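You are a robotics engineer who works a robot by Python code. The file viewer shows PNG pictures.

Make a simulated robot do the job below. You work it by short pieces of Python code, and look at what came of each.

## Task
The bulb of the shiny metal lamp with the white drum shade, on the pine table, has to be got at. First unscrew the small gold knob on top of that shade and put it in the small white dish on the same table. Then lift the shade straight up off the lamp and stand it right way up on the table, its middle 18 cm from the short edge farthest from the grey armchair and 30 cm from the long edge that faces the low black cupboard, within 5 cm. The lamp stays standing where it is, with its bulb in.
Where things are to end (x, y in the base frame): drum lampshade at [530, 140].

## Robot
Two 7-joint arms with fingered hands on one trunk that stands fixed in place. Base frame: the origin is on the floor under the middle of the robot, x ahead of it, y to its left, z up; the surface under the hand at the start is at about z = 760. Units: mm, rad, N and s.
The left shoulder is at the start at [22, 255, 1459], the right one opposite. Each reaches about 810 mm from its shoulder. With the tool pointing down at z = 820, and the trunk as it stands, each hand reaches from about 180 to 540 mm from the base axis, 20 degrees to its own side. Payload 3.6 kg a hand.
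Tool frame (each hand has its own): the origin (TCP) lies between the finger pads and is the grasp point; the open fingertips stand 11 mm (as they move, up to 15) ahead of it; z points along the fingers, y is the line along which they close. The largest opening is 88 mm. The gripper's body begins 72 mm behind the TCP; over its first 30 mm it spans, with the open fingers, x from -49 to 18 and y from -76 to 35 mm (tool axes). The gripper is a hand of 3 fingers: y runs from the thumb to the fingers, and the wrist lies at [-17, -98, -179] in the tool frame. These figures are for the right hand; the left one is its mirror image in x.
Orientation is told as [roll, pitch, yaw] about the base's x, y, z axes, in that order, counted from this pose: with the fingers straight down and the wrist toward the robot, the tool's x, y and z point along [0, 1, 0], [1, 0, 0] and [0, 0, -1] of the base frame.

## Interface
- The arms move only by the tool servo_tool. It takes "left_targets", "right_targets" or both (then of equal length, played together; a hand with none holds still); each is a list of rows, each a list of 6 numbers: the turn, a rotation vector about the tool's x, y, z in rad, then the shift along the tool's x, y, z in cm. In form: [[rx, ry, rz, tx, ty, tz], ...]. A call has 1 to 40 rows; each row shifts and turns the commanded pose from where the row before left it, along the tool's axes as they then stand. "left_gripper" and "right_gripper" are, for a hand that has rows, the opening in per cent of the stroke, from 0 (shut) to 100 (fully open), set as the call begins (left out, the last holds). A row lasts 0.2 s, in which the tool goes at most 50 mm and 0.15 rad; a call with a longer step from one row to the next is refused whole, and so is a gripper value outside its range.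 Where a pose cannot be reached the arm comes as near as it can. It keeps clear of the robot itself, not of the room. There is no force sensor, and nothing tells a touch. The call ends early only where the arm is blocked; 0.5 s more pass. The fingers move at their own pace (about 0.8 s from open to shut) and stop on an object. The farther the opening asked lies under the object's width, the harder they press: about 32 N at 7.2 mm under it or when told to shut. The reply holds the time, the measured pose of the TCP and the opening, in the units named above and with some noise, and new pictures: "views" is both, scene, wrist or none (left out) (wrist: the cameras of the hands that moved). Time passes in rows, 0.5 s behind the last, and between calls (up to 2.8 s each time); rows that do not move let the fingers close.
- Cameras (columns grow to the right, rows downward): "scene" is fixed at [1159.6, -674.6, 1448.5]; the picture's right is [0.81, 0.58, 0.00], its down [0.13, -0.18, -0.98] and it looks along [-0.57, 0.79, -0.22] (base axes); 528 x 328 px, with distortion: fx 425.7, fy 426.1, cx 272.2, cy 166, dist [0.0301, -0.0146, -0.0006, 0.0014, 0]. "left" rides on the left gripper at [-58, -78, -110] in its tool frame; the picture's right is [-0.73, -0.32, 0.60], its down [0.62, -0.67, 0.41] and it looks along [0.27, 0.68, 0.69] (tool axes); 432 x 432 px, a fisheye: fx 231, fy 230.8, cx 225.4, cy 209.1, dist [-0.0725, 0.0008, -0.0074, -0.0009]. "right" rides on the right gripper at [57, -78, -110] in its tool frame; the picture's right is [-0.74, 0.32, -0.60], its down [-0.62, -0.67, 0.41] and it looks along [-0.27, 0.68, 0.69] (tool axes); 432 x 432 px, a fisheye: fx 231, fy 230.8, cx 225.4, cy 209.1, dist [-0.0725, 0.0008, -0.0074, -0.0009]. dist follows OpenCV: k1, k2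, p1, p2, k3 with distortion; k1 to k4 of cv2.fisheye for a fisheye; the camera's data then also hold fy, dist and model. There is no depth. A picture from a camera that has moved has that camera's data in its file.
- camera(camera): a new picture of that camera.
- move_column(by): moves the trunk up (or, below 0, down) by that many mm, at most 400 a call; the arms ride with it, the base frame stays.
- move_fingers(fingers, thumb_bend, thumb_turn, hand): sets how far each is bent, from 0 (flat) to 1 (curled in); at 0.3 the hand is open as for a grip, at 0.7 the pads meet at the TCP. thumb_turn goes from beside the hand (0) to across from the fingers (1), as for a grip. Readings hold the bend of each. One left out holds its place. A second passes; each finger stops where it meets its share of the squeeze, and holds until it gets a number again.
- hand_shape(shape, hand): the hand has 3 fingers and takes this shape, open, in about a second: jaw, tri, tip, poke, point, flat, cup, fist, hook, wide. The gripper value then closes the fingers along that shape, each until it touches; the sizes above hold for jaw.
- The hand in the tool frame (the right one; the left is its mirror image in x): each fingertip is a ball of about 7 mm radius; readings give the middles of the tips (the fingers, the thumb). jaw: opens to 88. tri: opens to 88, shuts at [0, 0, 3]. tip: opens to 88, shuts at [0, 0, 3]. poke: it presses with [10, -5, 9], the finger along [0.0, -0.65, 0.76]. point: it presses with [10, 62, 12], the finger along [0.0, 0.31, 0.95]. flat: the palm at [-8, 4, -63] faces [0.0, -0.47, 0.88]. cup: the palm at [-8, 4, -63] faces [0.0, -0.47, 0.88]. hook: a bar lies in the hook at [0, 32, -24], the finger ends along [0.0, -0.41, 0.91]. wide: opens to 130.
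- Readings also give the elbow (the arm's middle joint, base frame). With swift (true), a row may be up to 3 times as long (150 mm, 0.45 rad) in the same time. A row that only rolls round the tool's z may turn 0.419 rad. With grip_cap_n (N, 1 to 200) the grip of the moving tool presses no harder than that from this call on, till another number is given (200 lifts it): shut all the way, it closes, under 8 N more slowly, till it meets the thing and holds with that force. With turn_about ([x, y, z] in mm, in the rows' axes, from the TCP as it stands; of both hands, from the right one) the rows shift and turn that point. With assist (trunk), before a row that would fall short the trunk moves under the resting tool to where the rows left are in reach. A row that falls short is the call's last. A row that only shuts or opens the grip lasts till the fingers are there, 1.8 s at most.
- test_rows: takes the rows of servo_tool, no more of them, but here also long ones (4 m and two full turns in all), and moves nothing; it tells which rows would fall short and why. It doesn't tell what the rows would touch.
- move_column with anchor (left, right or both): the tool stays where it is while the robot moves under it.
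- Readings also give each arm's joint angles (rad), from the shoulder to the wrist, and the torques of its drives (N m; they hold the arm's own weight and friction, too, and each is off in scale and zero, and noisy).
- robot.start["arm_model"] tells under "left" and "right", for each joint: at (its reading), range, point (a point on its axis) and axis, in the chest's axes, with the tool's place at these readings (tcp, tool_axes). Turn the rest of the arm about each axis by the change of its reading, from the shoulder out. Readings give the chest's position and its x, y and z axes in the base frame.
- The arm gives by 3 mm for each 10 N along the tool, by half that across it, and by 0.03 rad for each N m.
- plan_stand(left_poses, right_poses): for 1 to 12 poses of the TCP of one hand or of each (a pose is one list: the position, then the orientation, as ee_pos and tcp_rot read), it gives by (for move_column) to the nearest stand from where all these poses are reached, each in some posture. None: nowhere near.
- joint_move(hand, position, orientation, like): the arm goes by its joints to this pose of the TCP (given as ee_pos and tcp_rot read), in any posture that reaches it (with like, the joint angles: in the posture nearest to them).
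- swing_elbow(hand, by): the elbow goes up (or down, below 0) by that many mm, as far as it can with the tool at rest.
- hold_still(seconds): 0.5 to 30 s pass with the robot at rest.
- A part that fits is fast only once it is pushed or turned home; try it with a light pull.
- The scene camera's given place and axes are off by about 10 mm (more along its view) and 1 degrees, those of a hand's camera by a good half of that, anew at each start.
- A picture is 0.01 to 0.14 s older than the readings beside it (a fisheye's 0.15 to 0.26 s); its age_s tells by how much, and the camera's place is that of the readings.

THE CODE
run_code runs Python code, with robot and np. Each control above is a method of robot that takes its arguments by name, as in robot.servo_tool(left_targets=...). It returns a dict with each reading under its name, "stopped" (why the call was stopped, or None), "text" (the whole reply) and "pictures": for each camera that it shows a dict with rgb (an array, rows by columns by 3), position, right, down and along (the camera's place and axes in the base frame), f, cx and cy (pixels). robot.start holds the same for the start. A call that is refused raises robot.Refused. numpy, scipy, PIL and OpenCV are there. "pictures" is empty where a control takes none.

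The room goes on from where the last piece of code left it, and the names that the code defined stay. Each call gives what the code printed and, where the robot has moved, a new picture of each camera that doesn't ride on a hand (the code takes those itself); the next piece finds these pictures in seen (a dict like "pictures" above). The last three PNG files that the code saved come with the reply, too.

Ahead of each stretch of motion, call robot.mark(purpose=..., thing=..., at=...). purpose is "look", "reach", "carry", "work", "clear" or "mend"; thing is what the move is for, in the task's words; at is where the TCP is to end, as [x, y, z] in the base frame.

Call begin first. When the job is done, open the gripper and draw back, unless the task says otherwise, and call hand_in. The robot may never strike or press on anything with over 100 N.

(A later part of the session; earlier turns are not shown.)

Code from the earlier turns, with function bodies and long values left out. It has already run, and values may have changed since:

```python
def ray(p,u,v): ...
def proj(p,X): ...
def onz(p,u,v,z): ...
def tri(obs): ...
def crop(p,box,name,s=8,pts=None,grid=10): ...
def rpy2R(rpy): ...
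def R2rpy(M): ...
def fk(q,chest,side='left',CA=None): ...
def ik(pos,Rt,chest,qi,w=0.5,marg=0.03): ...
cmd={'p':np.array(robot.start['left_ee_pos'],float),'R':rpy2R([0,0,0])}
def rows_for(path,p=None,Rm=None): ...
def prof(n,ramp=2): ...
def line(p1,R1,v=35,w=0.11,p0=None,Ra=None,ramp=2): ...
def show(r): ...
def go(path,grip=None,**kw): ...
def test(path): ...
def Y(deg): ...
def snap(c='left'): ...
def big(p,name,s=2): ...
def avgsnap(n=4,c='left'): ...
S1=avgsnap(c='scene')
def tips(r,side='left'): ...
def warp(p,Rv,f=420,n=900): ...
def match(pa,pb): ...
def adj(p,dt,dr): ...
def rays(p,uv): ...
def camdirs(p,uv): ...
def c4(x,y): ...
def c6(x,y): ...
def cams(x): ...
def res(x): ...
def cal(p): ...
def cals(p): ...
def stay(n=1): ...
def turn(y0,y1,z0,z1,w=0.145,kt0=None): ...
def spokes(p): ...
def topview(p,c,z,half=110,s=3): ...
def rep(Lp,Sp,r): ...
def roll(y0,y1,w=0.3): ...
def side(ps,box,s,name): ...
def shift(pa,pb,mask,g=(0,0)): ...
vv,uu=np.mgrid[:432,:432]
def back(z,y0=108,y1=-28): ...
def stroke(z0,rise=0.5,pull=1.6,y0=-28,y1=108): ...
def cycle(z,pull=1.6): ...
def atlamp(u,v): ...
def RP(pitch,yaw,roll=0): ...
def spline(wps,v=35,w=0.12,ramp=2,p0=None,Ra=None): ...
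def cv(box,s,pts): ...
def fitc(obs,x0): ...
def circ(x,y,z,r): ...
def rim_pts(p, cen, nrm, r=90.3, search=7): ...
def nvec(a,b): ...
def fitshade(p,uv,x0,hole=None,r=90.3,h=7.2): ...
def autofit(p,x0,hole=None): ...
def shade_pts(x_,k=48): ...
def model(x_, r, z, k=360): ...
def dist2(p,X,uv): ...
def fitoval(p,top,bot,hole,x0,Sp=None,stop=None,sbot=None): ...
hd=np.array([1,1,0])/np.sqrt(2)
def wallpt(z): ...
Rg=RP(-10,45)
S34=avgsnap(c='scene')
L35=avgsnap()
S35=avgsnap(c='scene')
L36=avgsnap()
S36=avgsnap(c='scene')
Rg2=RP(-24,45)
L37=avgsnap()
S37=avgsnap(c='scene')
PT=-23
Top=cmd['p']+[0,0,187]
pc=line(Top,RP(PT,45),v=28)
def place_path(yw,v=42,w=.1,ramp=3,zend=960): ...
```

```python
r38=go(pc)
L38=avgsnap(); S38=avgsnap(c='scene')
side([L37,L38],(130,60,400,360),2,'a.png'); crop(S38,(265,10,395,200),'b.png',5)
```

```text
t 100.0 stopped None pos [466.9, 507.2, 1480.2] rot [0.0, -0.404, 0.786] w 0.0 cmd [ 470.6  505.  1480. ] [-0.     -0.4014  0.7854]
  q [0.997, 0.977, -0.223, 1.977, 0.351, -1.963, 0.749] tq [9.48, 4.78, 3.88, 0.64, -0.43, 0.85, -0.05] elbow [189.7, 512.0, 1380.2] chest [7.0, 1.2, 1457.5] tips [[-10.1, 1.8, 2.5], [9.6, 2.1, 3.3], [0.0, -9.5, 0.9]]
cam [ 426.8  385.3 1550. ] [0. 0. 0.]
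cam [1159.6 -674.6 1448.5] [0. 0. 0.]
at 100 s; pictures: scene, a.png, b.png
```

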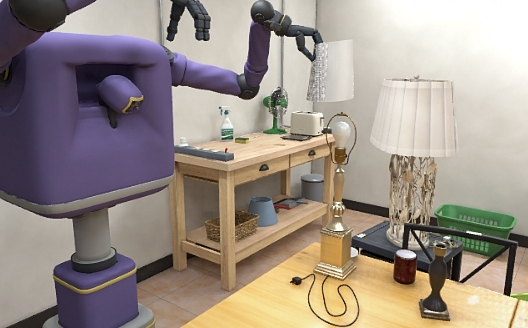

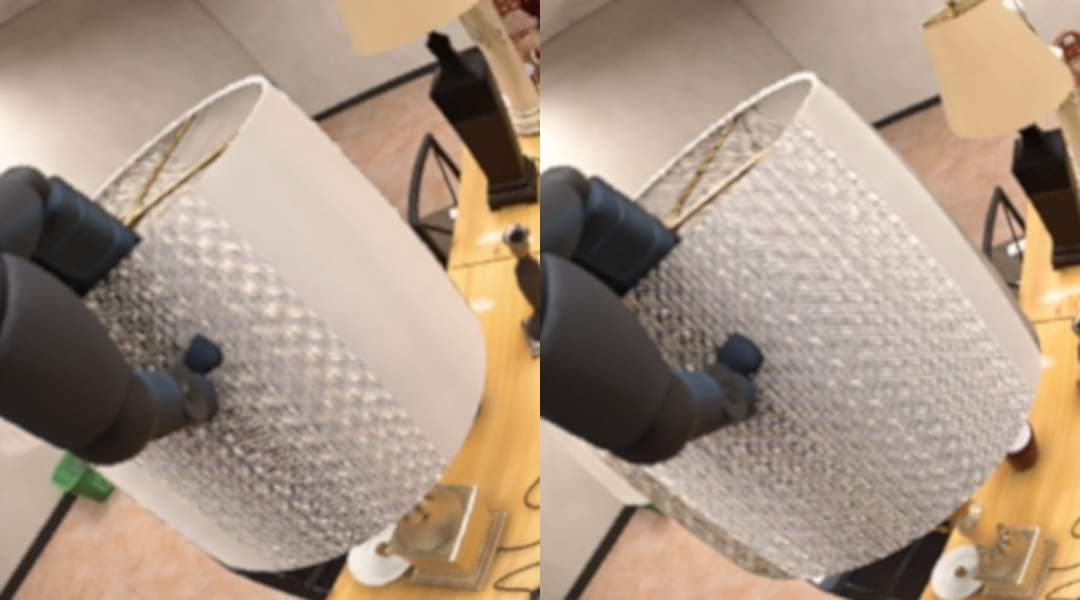

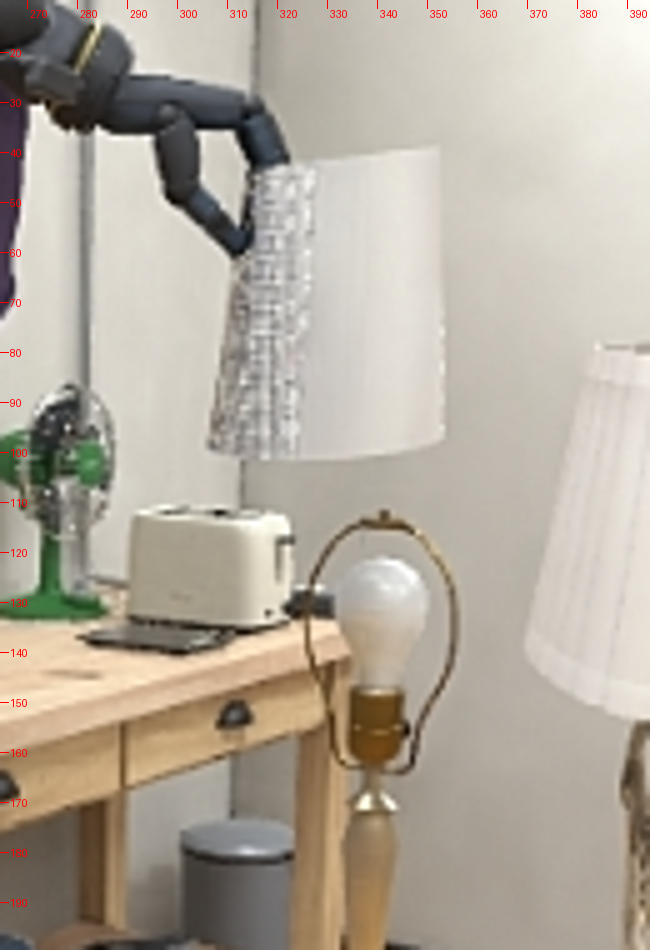

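```python
PT=-27
pd1=spline([([469,440,1486],RP(PT,40)),([466,315,1450],RP(PT,22))],v=40,w=.1,ramp=2)
t=robot.test_rows(left_targets=rows_for(pd1))['text']; print(t)
if t.startswith('every'):
    r39=go(pd1,grip=0,grip_cap_n=20)
    L39=avgsnap(); S39=avgsnap(c='scene')
    side([L38,L39],(130,60,400,360),2,'a.png'); crop(S39,(215,5,375,150),'b.png',6)
```

```text
every row is in reach
left fingertips at the last pose, as now bent (base frame): [[470.0, 308.0, 1449.0], [462.0, 327.0, 1449.0], [455.0, 313.0, 1445.0]]
t 102.0 stopped None pos [462.6, 318.8, 1447.6] rot [-0.001, -0.468, 0.384] w 0.0 cmd [ 466.  315. 1450.] [ 0.     -0.4712  0.384 ]
  q [1.173, 0.918, -0.646, 2.318, 0.541, -1.957, 1.073] tq [9.55, 2.01, 4.49, -0.81, -0.85, 0.68, -0.1] elbow [215.3, 490.2, 1398.7] chest [6.3, 1.1, 1455.9] tips [[-10.1, 1.8, 2.5], [9.6, 2.1, 3.3], [-0.1, -9.9, 2.1]]
cam [ 372.   219.1 1512.2] [0. 0. 0.]
cam [1159.6 -674.6 1448.5] [0. 0. 0.]
at 102 s; pictures: scene, a.png, b.png
```

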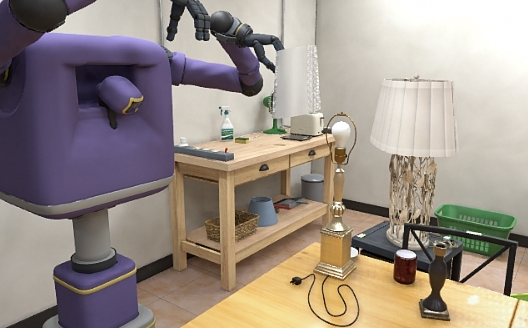

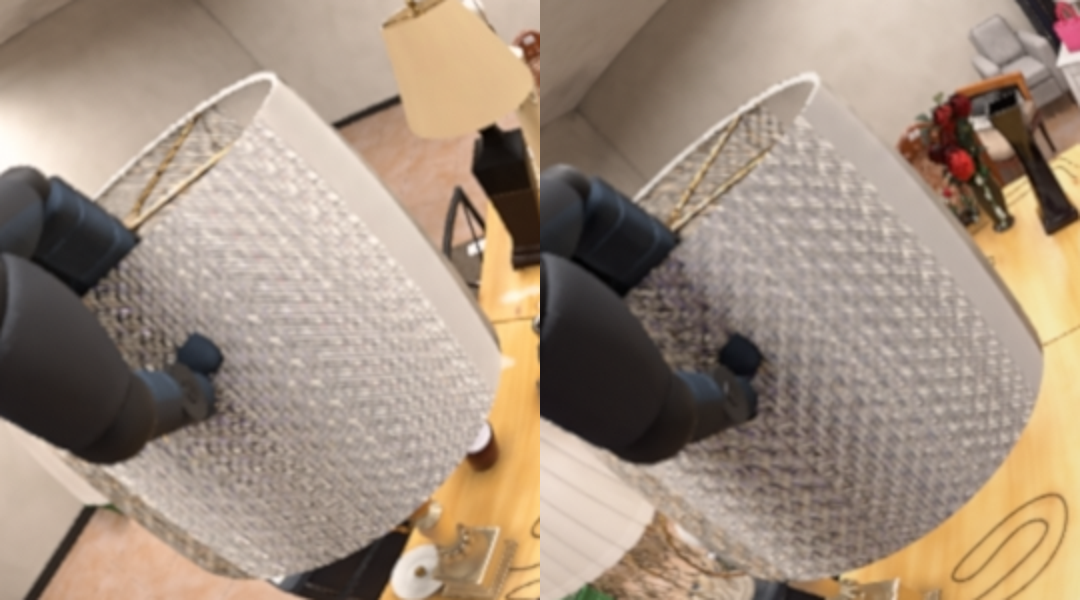

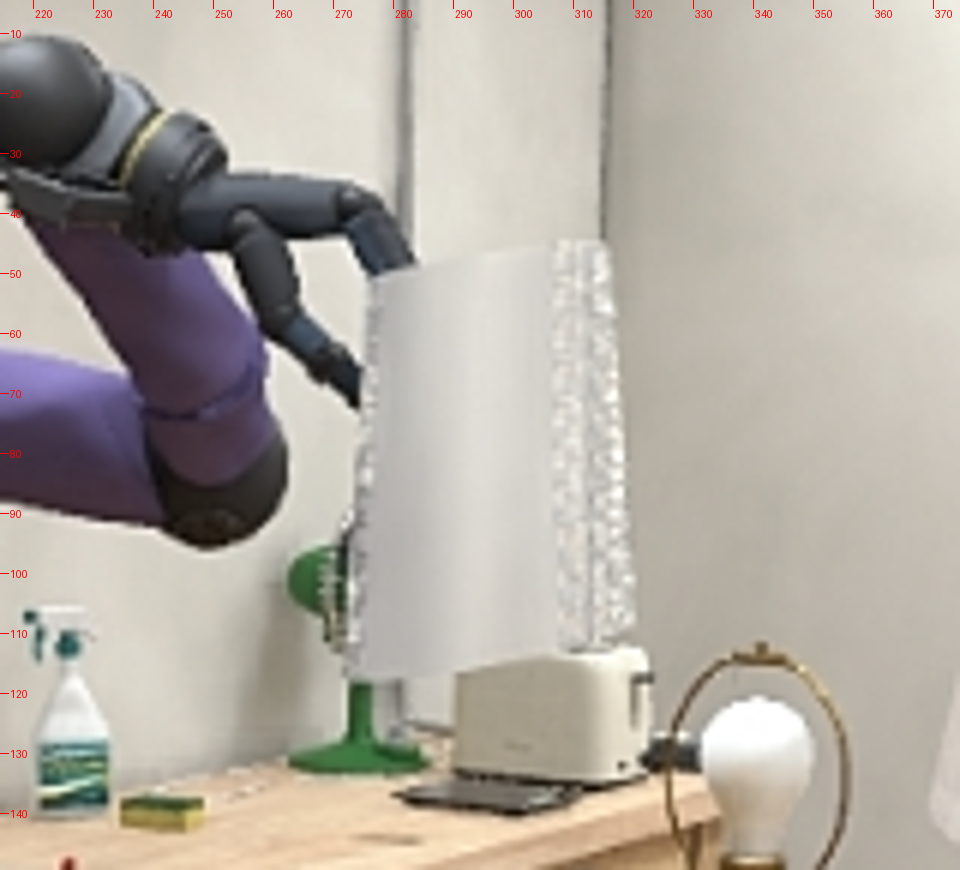

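```python
def atxy(p,u,v,xy):
    o,d=ray(p,u,v); t=((np.array(xy)-o[:2])@d[:2])/(d[:2]@d[:2]); return o+t*d
print('near bottom edge: seated',atxy(cals(S34),305.0,163,(452,500)),'lifted',atxy(cals(S38),306.2,99.2,(452,500)))
PT=-22.5; yw=-8
h=np.array([np.cos(np.radians(yw)),np.sin(np.radians(yw)),0]); E=np.array([533.5,138,935])-94*h
pd2=spline([([462,245,1330],RP(PT-1,10)),([450,175,1110],RP(PT,yw+3)),(E,RP(PT,yw))],v=44,w=.1,ramp=3)
t=robot.test_rows(left_targets=rows_for(pd2+line(E-[0,0,45],RP(PT,yw),p0=E,Ra=RP(PT,yw))))['text']; print(t,len(pd2))
if t.startswith('every'):
    r40=go(pd2)
    L40=avgsnap(); S40=avgsnap(c='scene'); R40=avgsnap(c='right')
    big(L40,'a.png'); crop(S40,(150,170,380,328),'b.png',4); big(R40,'c.png')
```

```text
near bottom edge: seated [ 449.5864  498.54   1144.4605] lifted [ 448.5836  497.9294 1350.101 ]
every row is in reach
left fingertips at the last pose, as now bent (base frame): [[439.0, 142.0, 888.0], [441.0, 161.0, 888.0], [429.0, 153.0, 885.0]] 16
t 106.2 stopped None pos [437.0, 152.0, 937.9] rot [-0.003, -0.387, -0.141] w 0.0 cmd [440.4 151.1 935. ] [ 0.     -0.3927 -0.1396]
  q [0.337, 0.553, -1.19, 1.536, -0.63, -0.763, 1.571] tq [6.98, 2.46, 3.56, 3.9, -0.45, 0.33, -0.05] elbow [124.6, 396.0, 1198.0] chest [6.2, 1.8, 1457.4] tips [[-10.1, 1.8, 2.5], [9.6, 2.1, 3.3], [-0.1, -9.9, 2.1]]
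cam [ 316.2  111.6 1010.6] [0. 0. 0.]
cam [1159.6 -674.6 1448.5] [0. 0. 0.]
cam [ 335.2   87.1 1624.1] [0. 0. 0.]
at 106 s; pictures: scene, a.png, b.png, c.png
```

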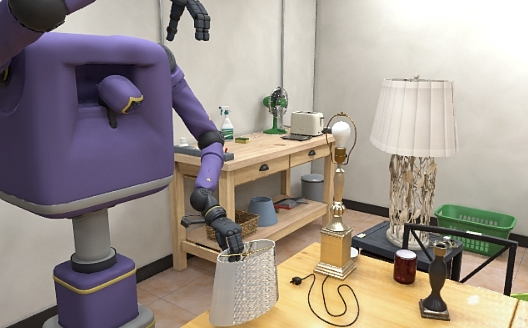

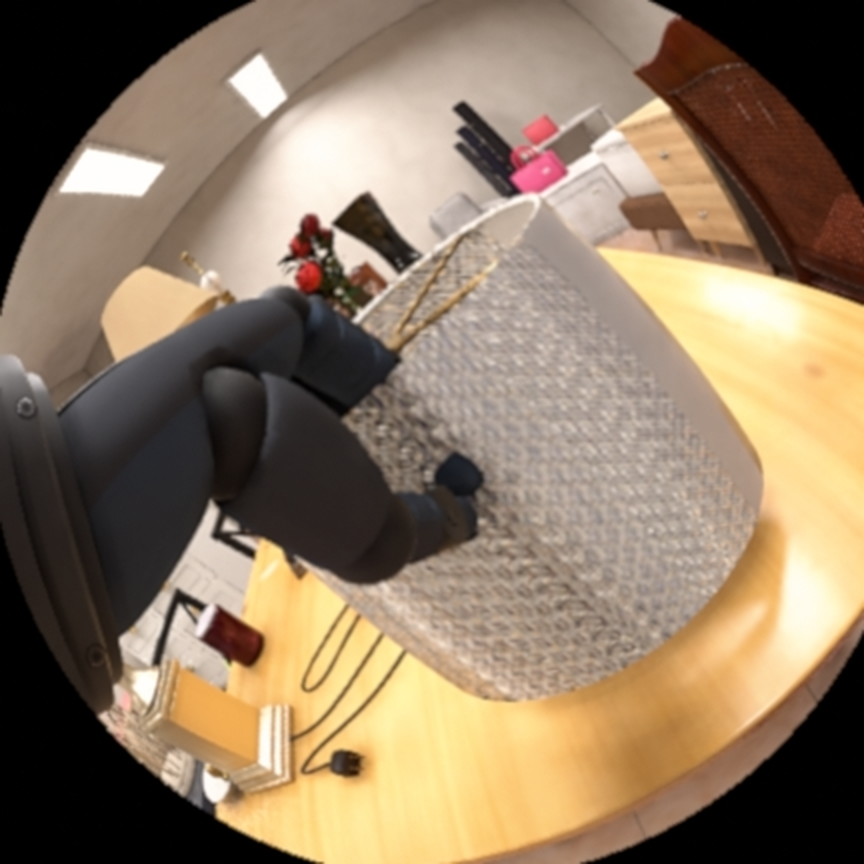

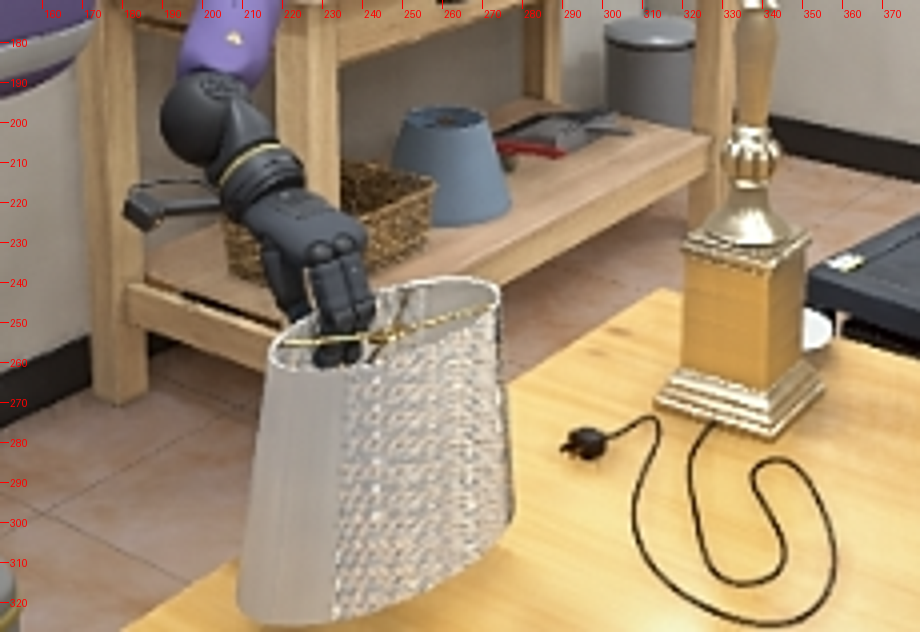

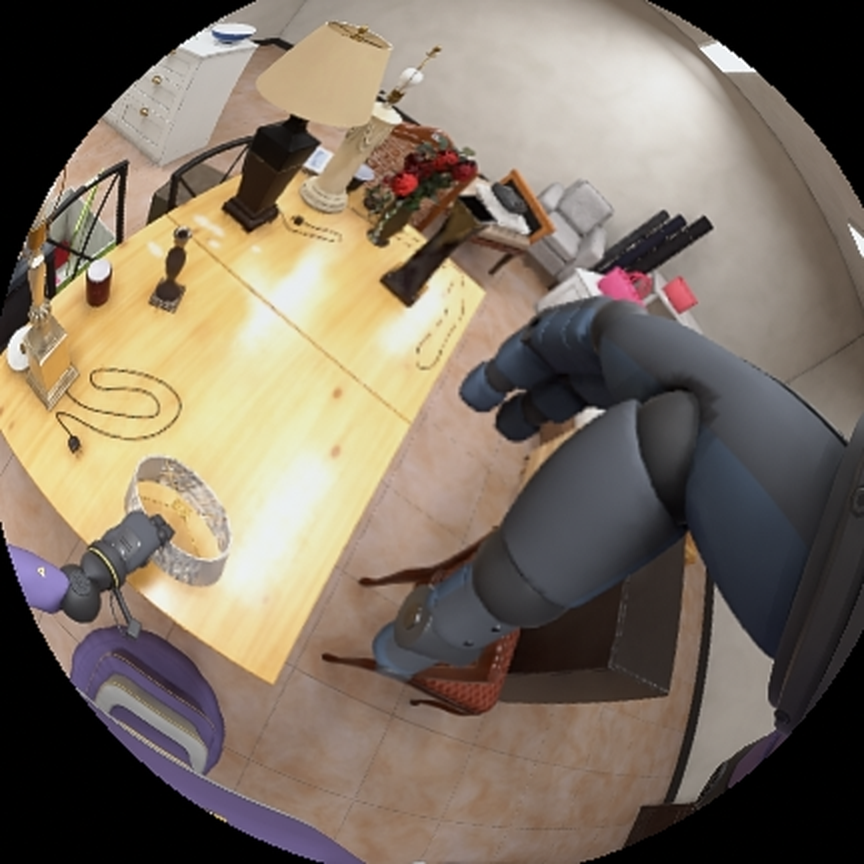

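```python
Rf=RP(PT,yw)
r41=go(spline([(E+[5,0,-32],Rf),(E+[5,0,-44],Rf)],v=11,ramp=3))
L41=avgsnap(); S41=avgsnap(c='scene')
side([L40,L41],(130,60,400,380),3,'a.png'); print(shift(L40,L41,(np.hypot(uu-255,vv-112)<22)))
```

```text
t 108.1 stopped None pos [441.8, 152.4, 892.5] rot [-0.003, -0.394, -0.139] w 0.0 cmd [445.4 151.1 891. ] [-0.     -0.3927 -0.1396]
  q [0.328, 0.456, -1.192, 1.293, -0.812, -0.656, 1.749] tq [7.02, 1.6, 3.05, 3.56, -0.34, 0.08, -0.04] elbow [125.9, 367.2, 1183.7] chest [6.2, 1.7, 1457.6] tips [[-10.1, 1.8, 2.5], [9.6, 2.1, 3.3], [-0.1, -9.9, 2.1]]
cam [321.6 110.7 964.8] [0. 0. 0.]
cam [1159.6 -674.6 1448.5] [0. 0. 0.]
[0.432  0.0626]
at 108 s; pictures: scene, a.png
```

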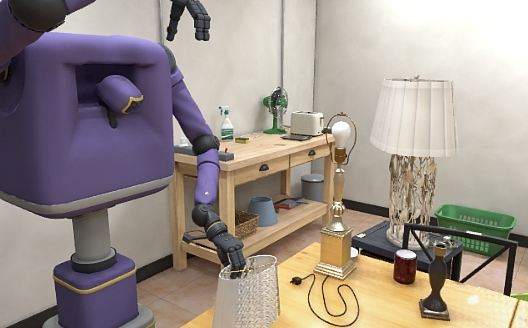

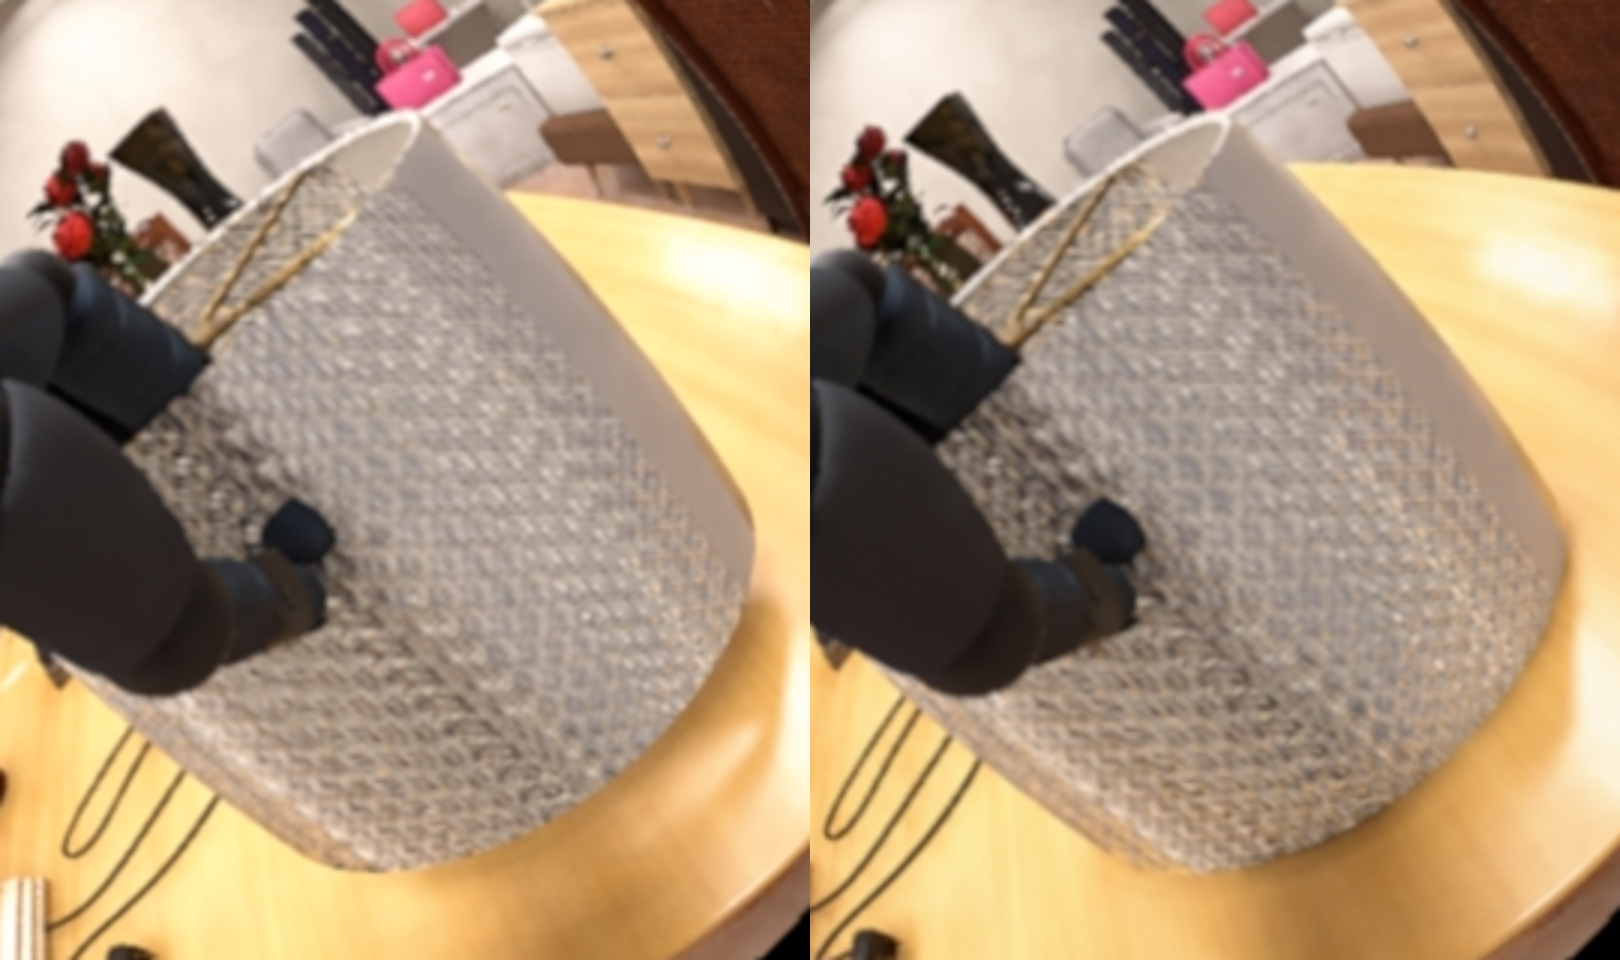

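```python
r42=go(line(cmd['p']+[0,0,-3],Rf,v=1.6))
L42=avgsnap()
mt=(uu>290)&(uu<420)&(vv>330)&(vv<420)&(np.hypot(uu-225,vv-209)<215)
mp=(np.hypot(uu-150,vv-378)<16)
print('rim',shift(L41,L42,(np.hypot(uu-255,vv-112)<22)),'plug',shift(L41,L42,mp),'per mm',proj(cal(L42),[480,415,771])-proj(cal(L42),[480,415,770]))
side([L41,L42],(130,60,400,400),3,'a.png')
```

```text
t 109.0 stopped None pos [443.8, 151.7, 891.4] rot [-0.003, -0.394, -0.139] w 0.0 cmd [445.4 151.1 888. ] [ 0.     -0.3927 -0.1396]
  q [0.33, 0.45, -1.189, 1.283, -0.817, -0.651, 1.754] tq [4.26, 2.33, 1.53, 1.98, 0.16, 0.4, -0.04] elbow [126.2, 367.0, 1183.0] chest [5.7, 1.6, 1457.7] tips [[-10.1, 1.8, 2.5], [9.6, 2.1, 3.3], [-0.1, -9.9, 2.1]]
cam [323.1 110.8 963.1] [0. 0. 0.]
rim [0.5443 0.6566] plug [-1.0533  0.383 ] per mm [[-0.5162 -0.1881]]
at 109 s; pictures: scene, a.png
```

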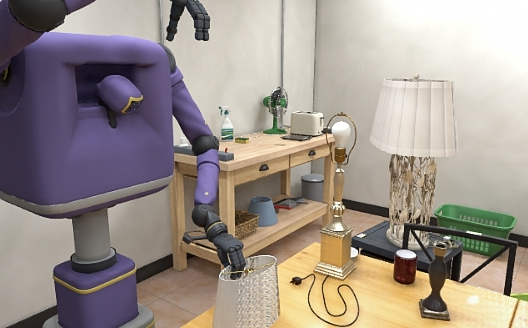

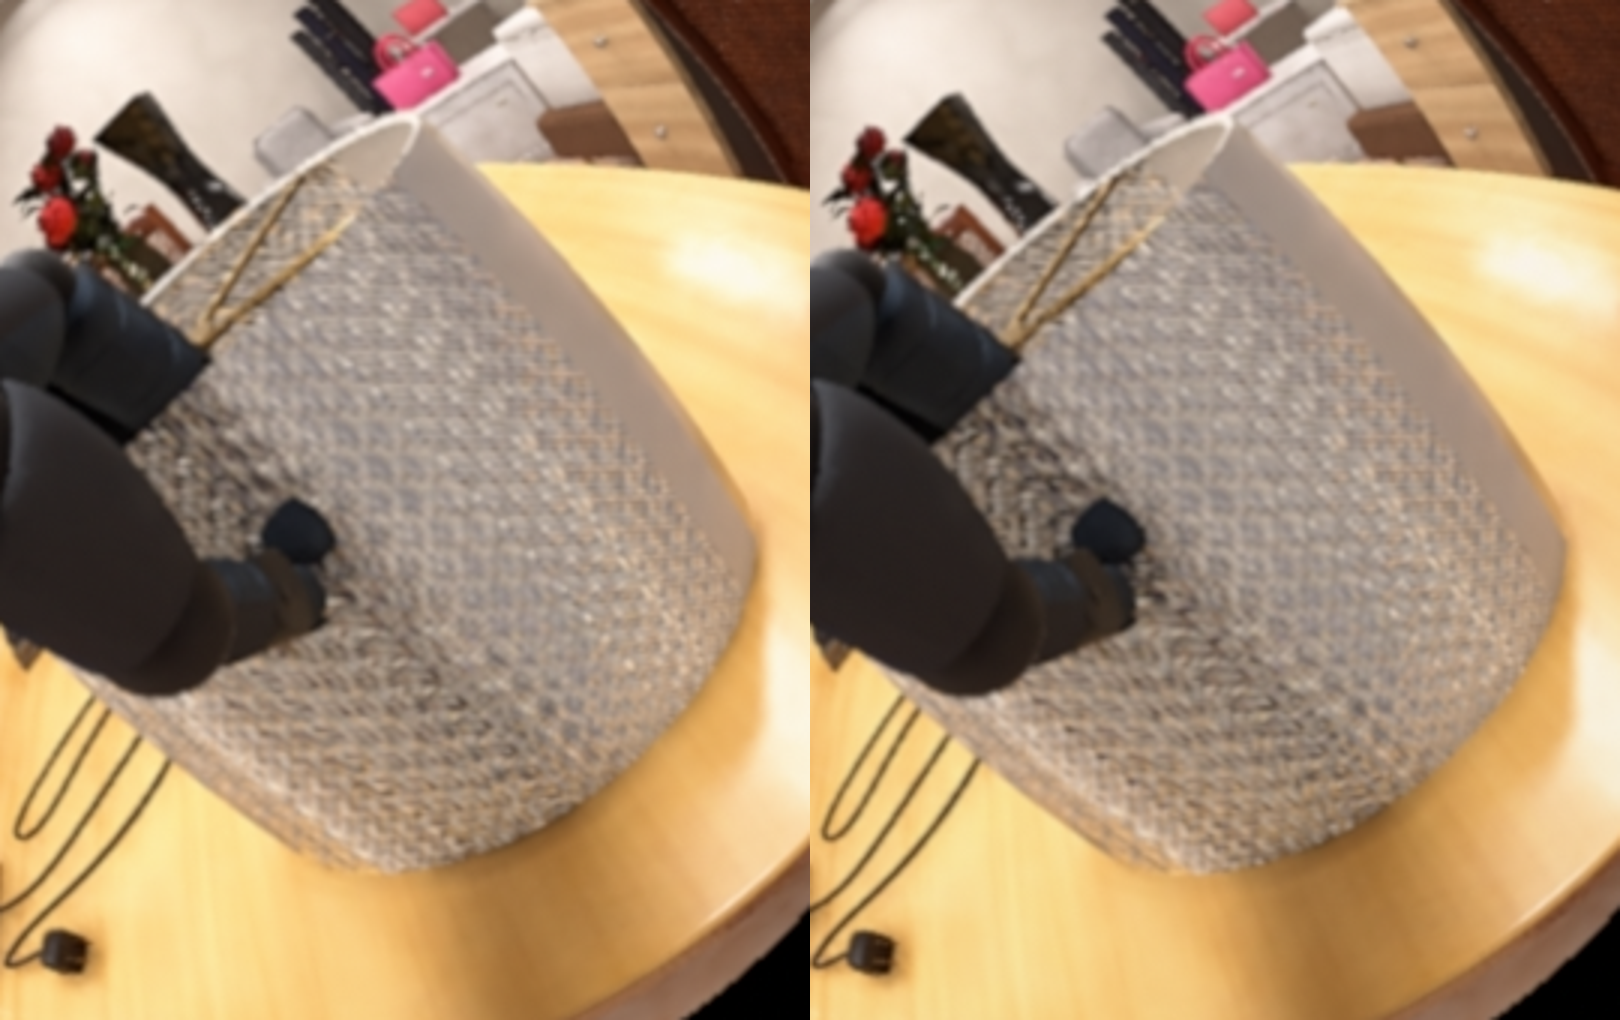

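```python
robot.mark(purpose='clear',thing='drum lampshade',at=[420,200,1060])
p0=cmd['p']+[0,0,2]
r43=go([(p0,Rf)]*3,grip=45)
L43=avgsnap(); S43=avgsnap(c='scene'); R43=avgsnap(c='right')
big(L43,'a.png'); crop(S43,(150,170,380,328),'b.png',4); crop(R43,(20,200,160,330),'c.png',6,pts=np.r_[circ(530,140,761,113),circ(530,140,934,90)])
```

```text
t 110.0 stopped None pos [442.6, 151.7, 890.1] rot [-0.005, -0.391, -0.137] w 42.1 cmd [445.4 151.1 890. ] [-0.     -0.3927 -0.1396]
  q [0.326, 0.45, -1.189, 1.285, -0.819, -0.651, 1.754] tq [5.61, 0.92, 2.82, 2.82, -0.34, 0.12, 0.05] elbow [124.9, 366.9, 1184.2] chest [6.0, 1.7, 1457.6] tips [[-9.9, 26.8, 3.3], [9.9, 26.8, 3.0], [-0.1, -33.0, 1.6]]
cam [321.  110.2 962.4] [0. 0. 0.]
cam [1159.6 -674.6 1448.5] [0. 0. 0.]
cam [ 333.9   86.9 1624.6] [0. 0. 0.]
at 110 s; pictures: scene, a.png, b.png, c.png
```

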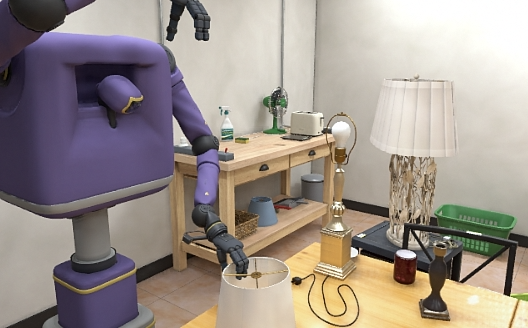

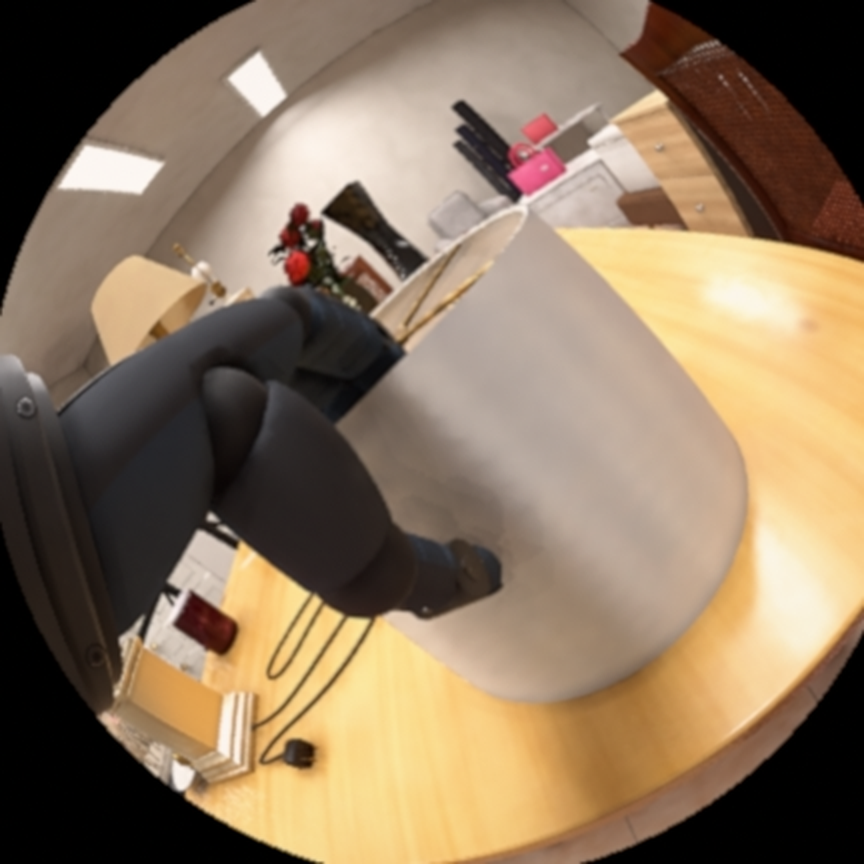

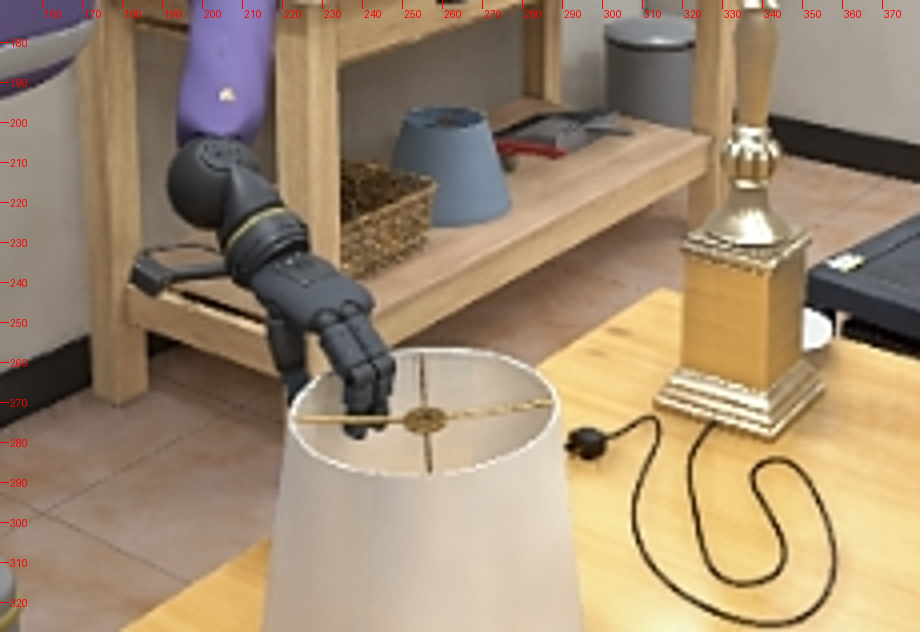

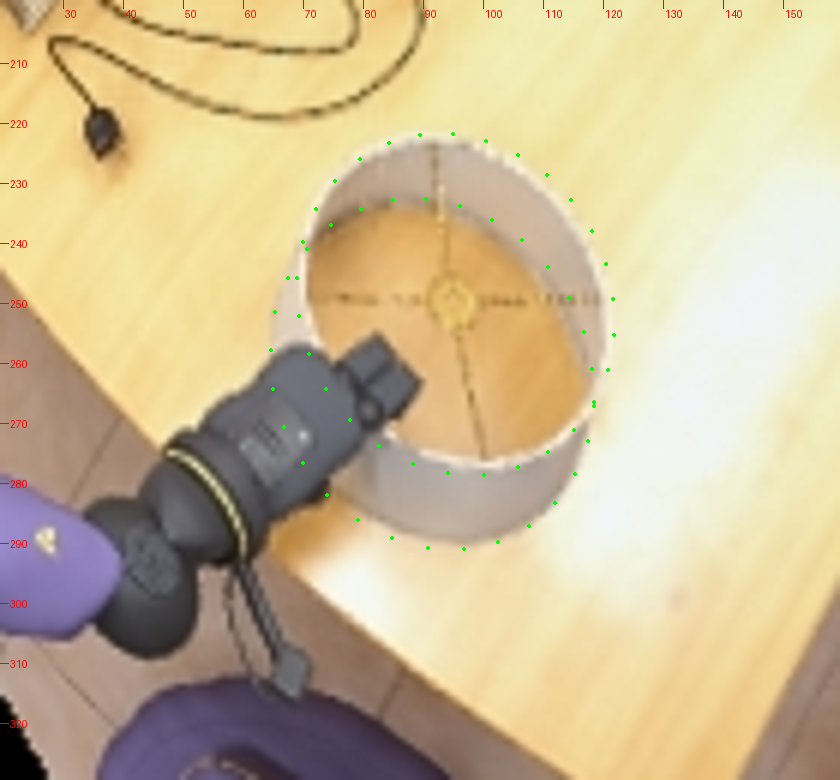

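```python
pw=spline([(cmd['p']+h*3+[0,0,45],Rf),(cmd['p']+h*3+[0,0,90],RP(-20,yw)),([420,240,1090],RP(-12,0))],v=40,w=.1)
t=robot.test_rows(left_targets=rows_for(pw))['text']; print(t)
if t.startswith('every'):
    r44=go(pw)
    L44=avgsnap(); S44=avgsnap(c='scene'); R44=avgsnap(c='right')
    big(L44,'a.png'); big(S44,'b.png',3); crop(R44,(0,110,160,330),'c.png',5)
```

```text
every row is in reach
left fingertips at the last pose, as now bent (base frame): [[444.0, 231.0, 1093.0], [444.0, 251.0, 1093.0], [387.0, 241.0, 1082.0]]
t 113.1 stopped None pos [418.9, 242.3, 1091.2] rot [-0.002, -0.207, 0.003] w 40.0 cmd [ 420.  240. 1090.] [ 0.     -0.2094  0.    ]
  q [0.501, 0.976, -1.098, 2.161, 0.044, -1.145, 1.295] tq [6.41, 5.06, 4.2, 2.66, -0.49, 0.25, -0.05] elbow [128.7, 496.2, 1291.2] chest [6.0, 2.3, 1457.7] tips [[-9.9, 26.8, 3.3], [9.9, 26.8, 3.0], [0.0, -27.4, 2.0]]
cam [ 319.3  186.1 1183.8] [0. 0. 0.]
cam [1159.6 -674.6 1448.5] [0. 0. 0.]
cam [ 335.7   88.1 1625. ] [0. 0. 0.]
at 113 s; pictures: scene, a.png, b.png, c.png
```

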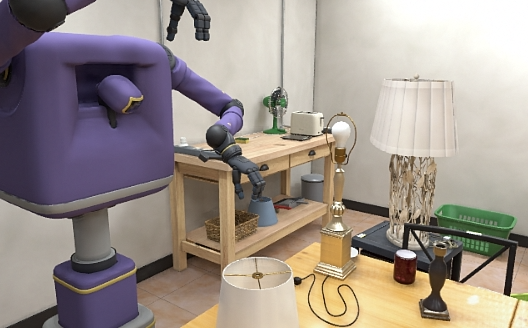

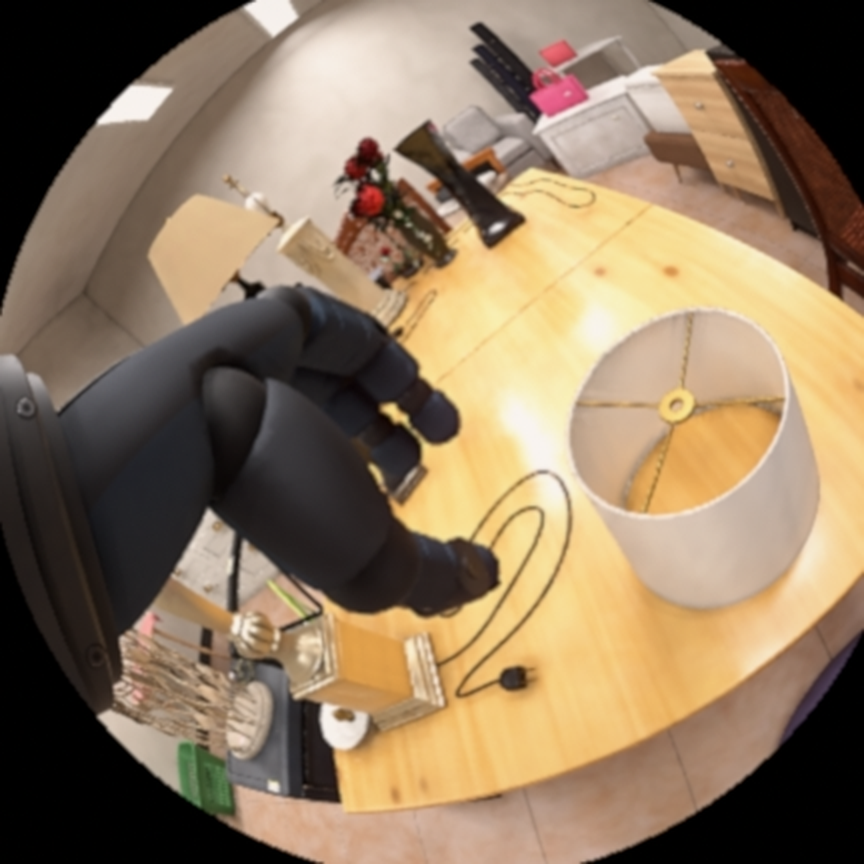

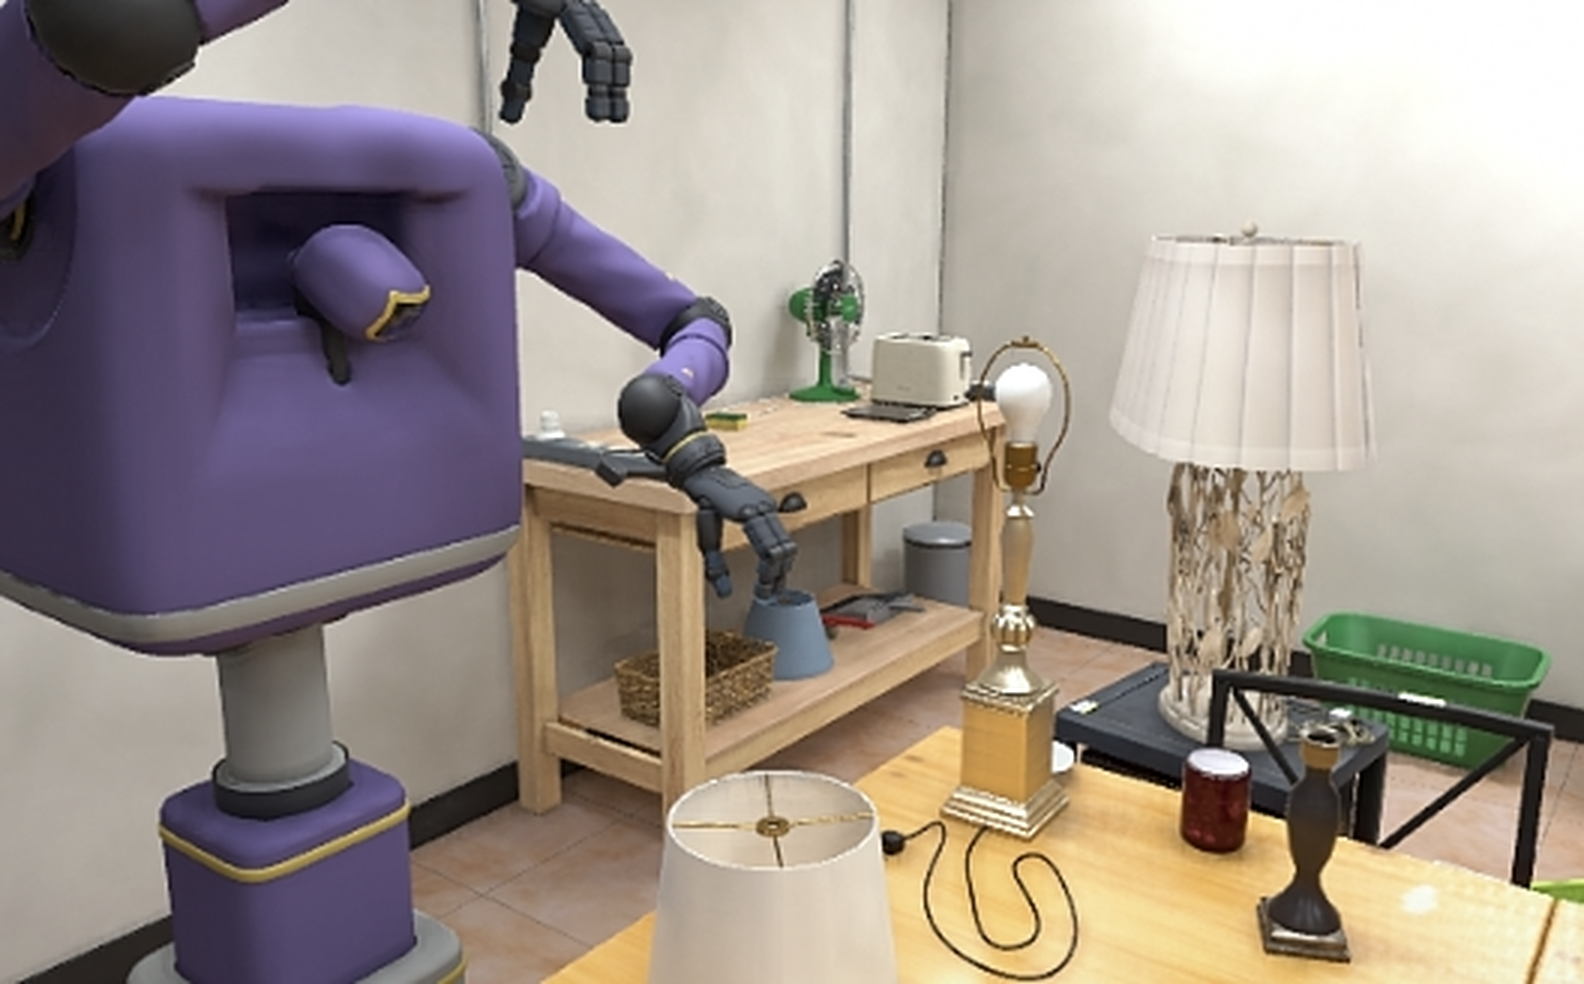

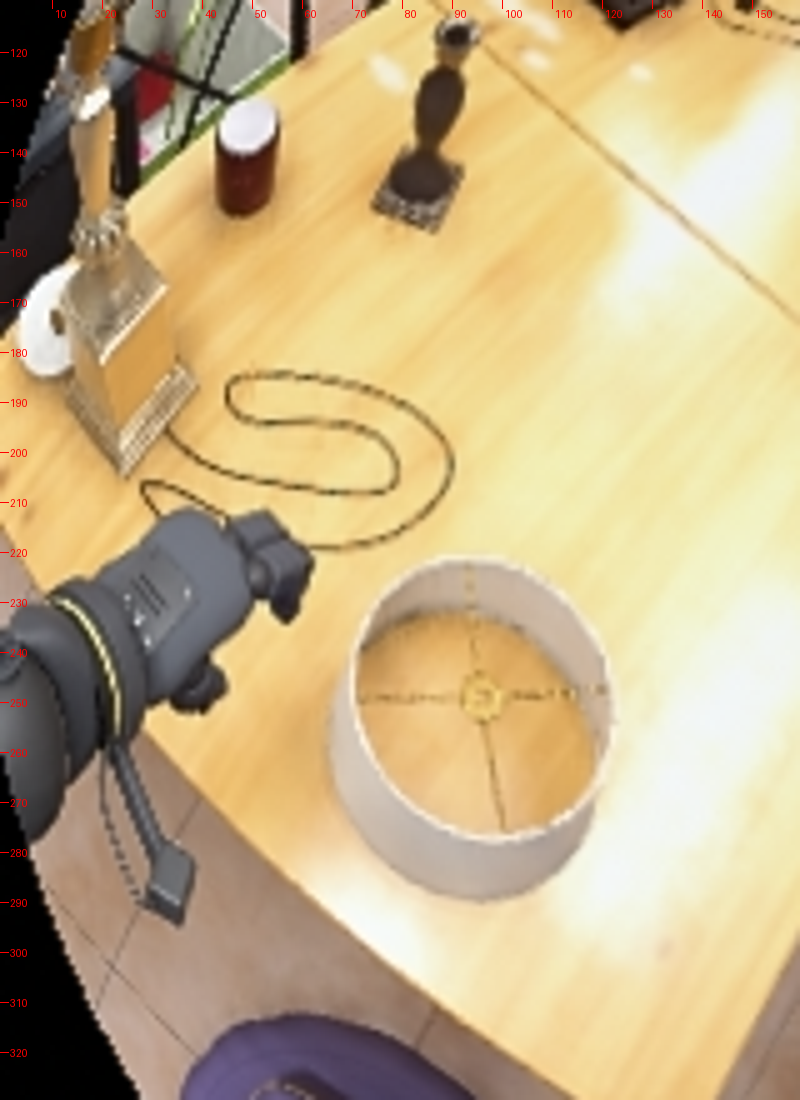

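```python
print('hub',tri([(cal(L44),338.2,202.7),(cals(S44),256.9,275.2),(R44,95.8,248.7)]))
print('rim fit',autofit(cal(L44),[535,138,927,0,0])[:2])
v2,u2=np.mgrid[:328,:528]
print('lamp foot shift px',shift(S1,S44,(u2>312)&(u2<357)&(v2>225)&(v2<282)),'dish',shift(S1,S44,(u2>351)&(u2<360)&(v2>245)&(v2<260)))
crop(L44,(140,330,210,390),'a.png',10)
```

```text
hub (array([533.163 , 139.6721, 921.7495]), [1.7712244610844934, 3.553664347093713, 5.084633490881608])
rim fit (array([533.0535, 139.1144, 921.9225,   0.0011,   0.0112]), np.float64(0.16491618787026852))
lamp foot shift px [-0.2139  0.0166] dish [ 0.0345 -0.0774]
at 113 s; pictures: a.png
```

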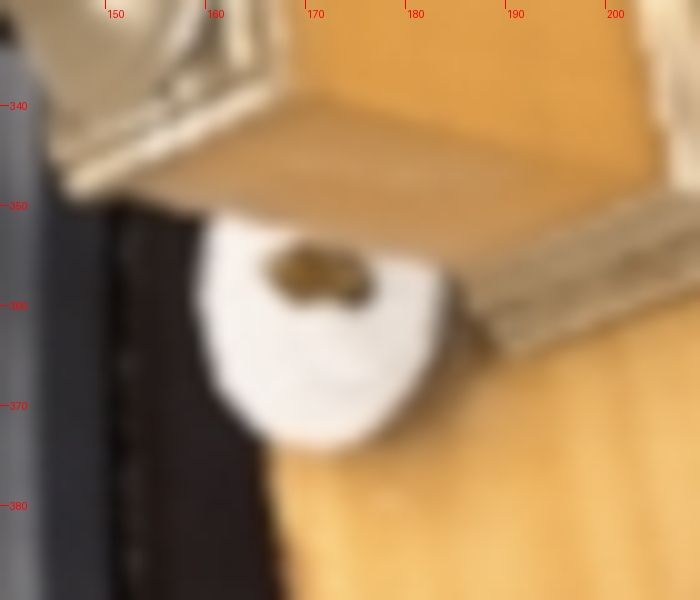

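Request:
hand_in()

```text
Handed in.
```

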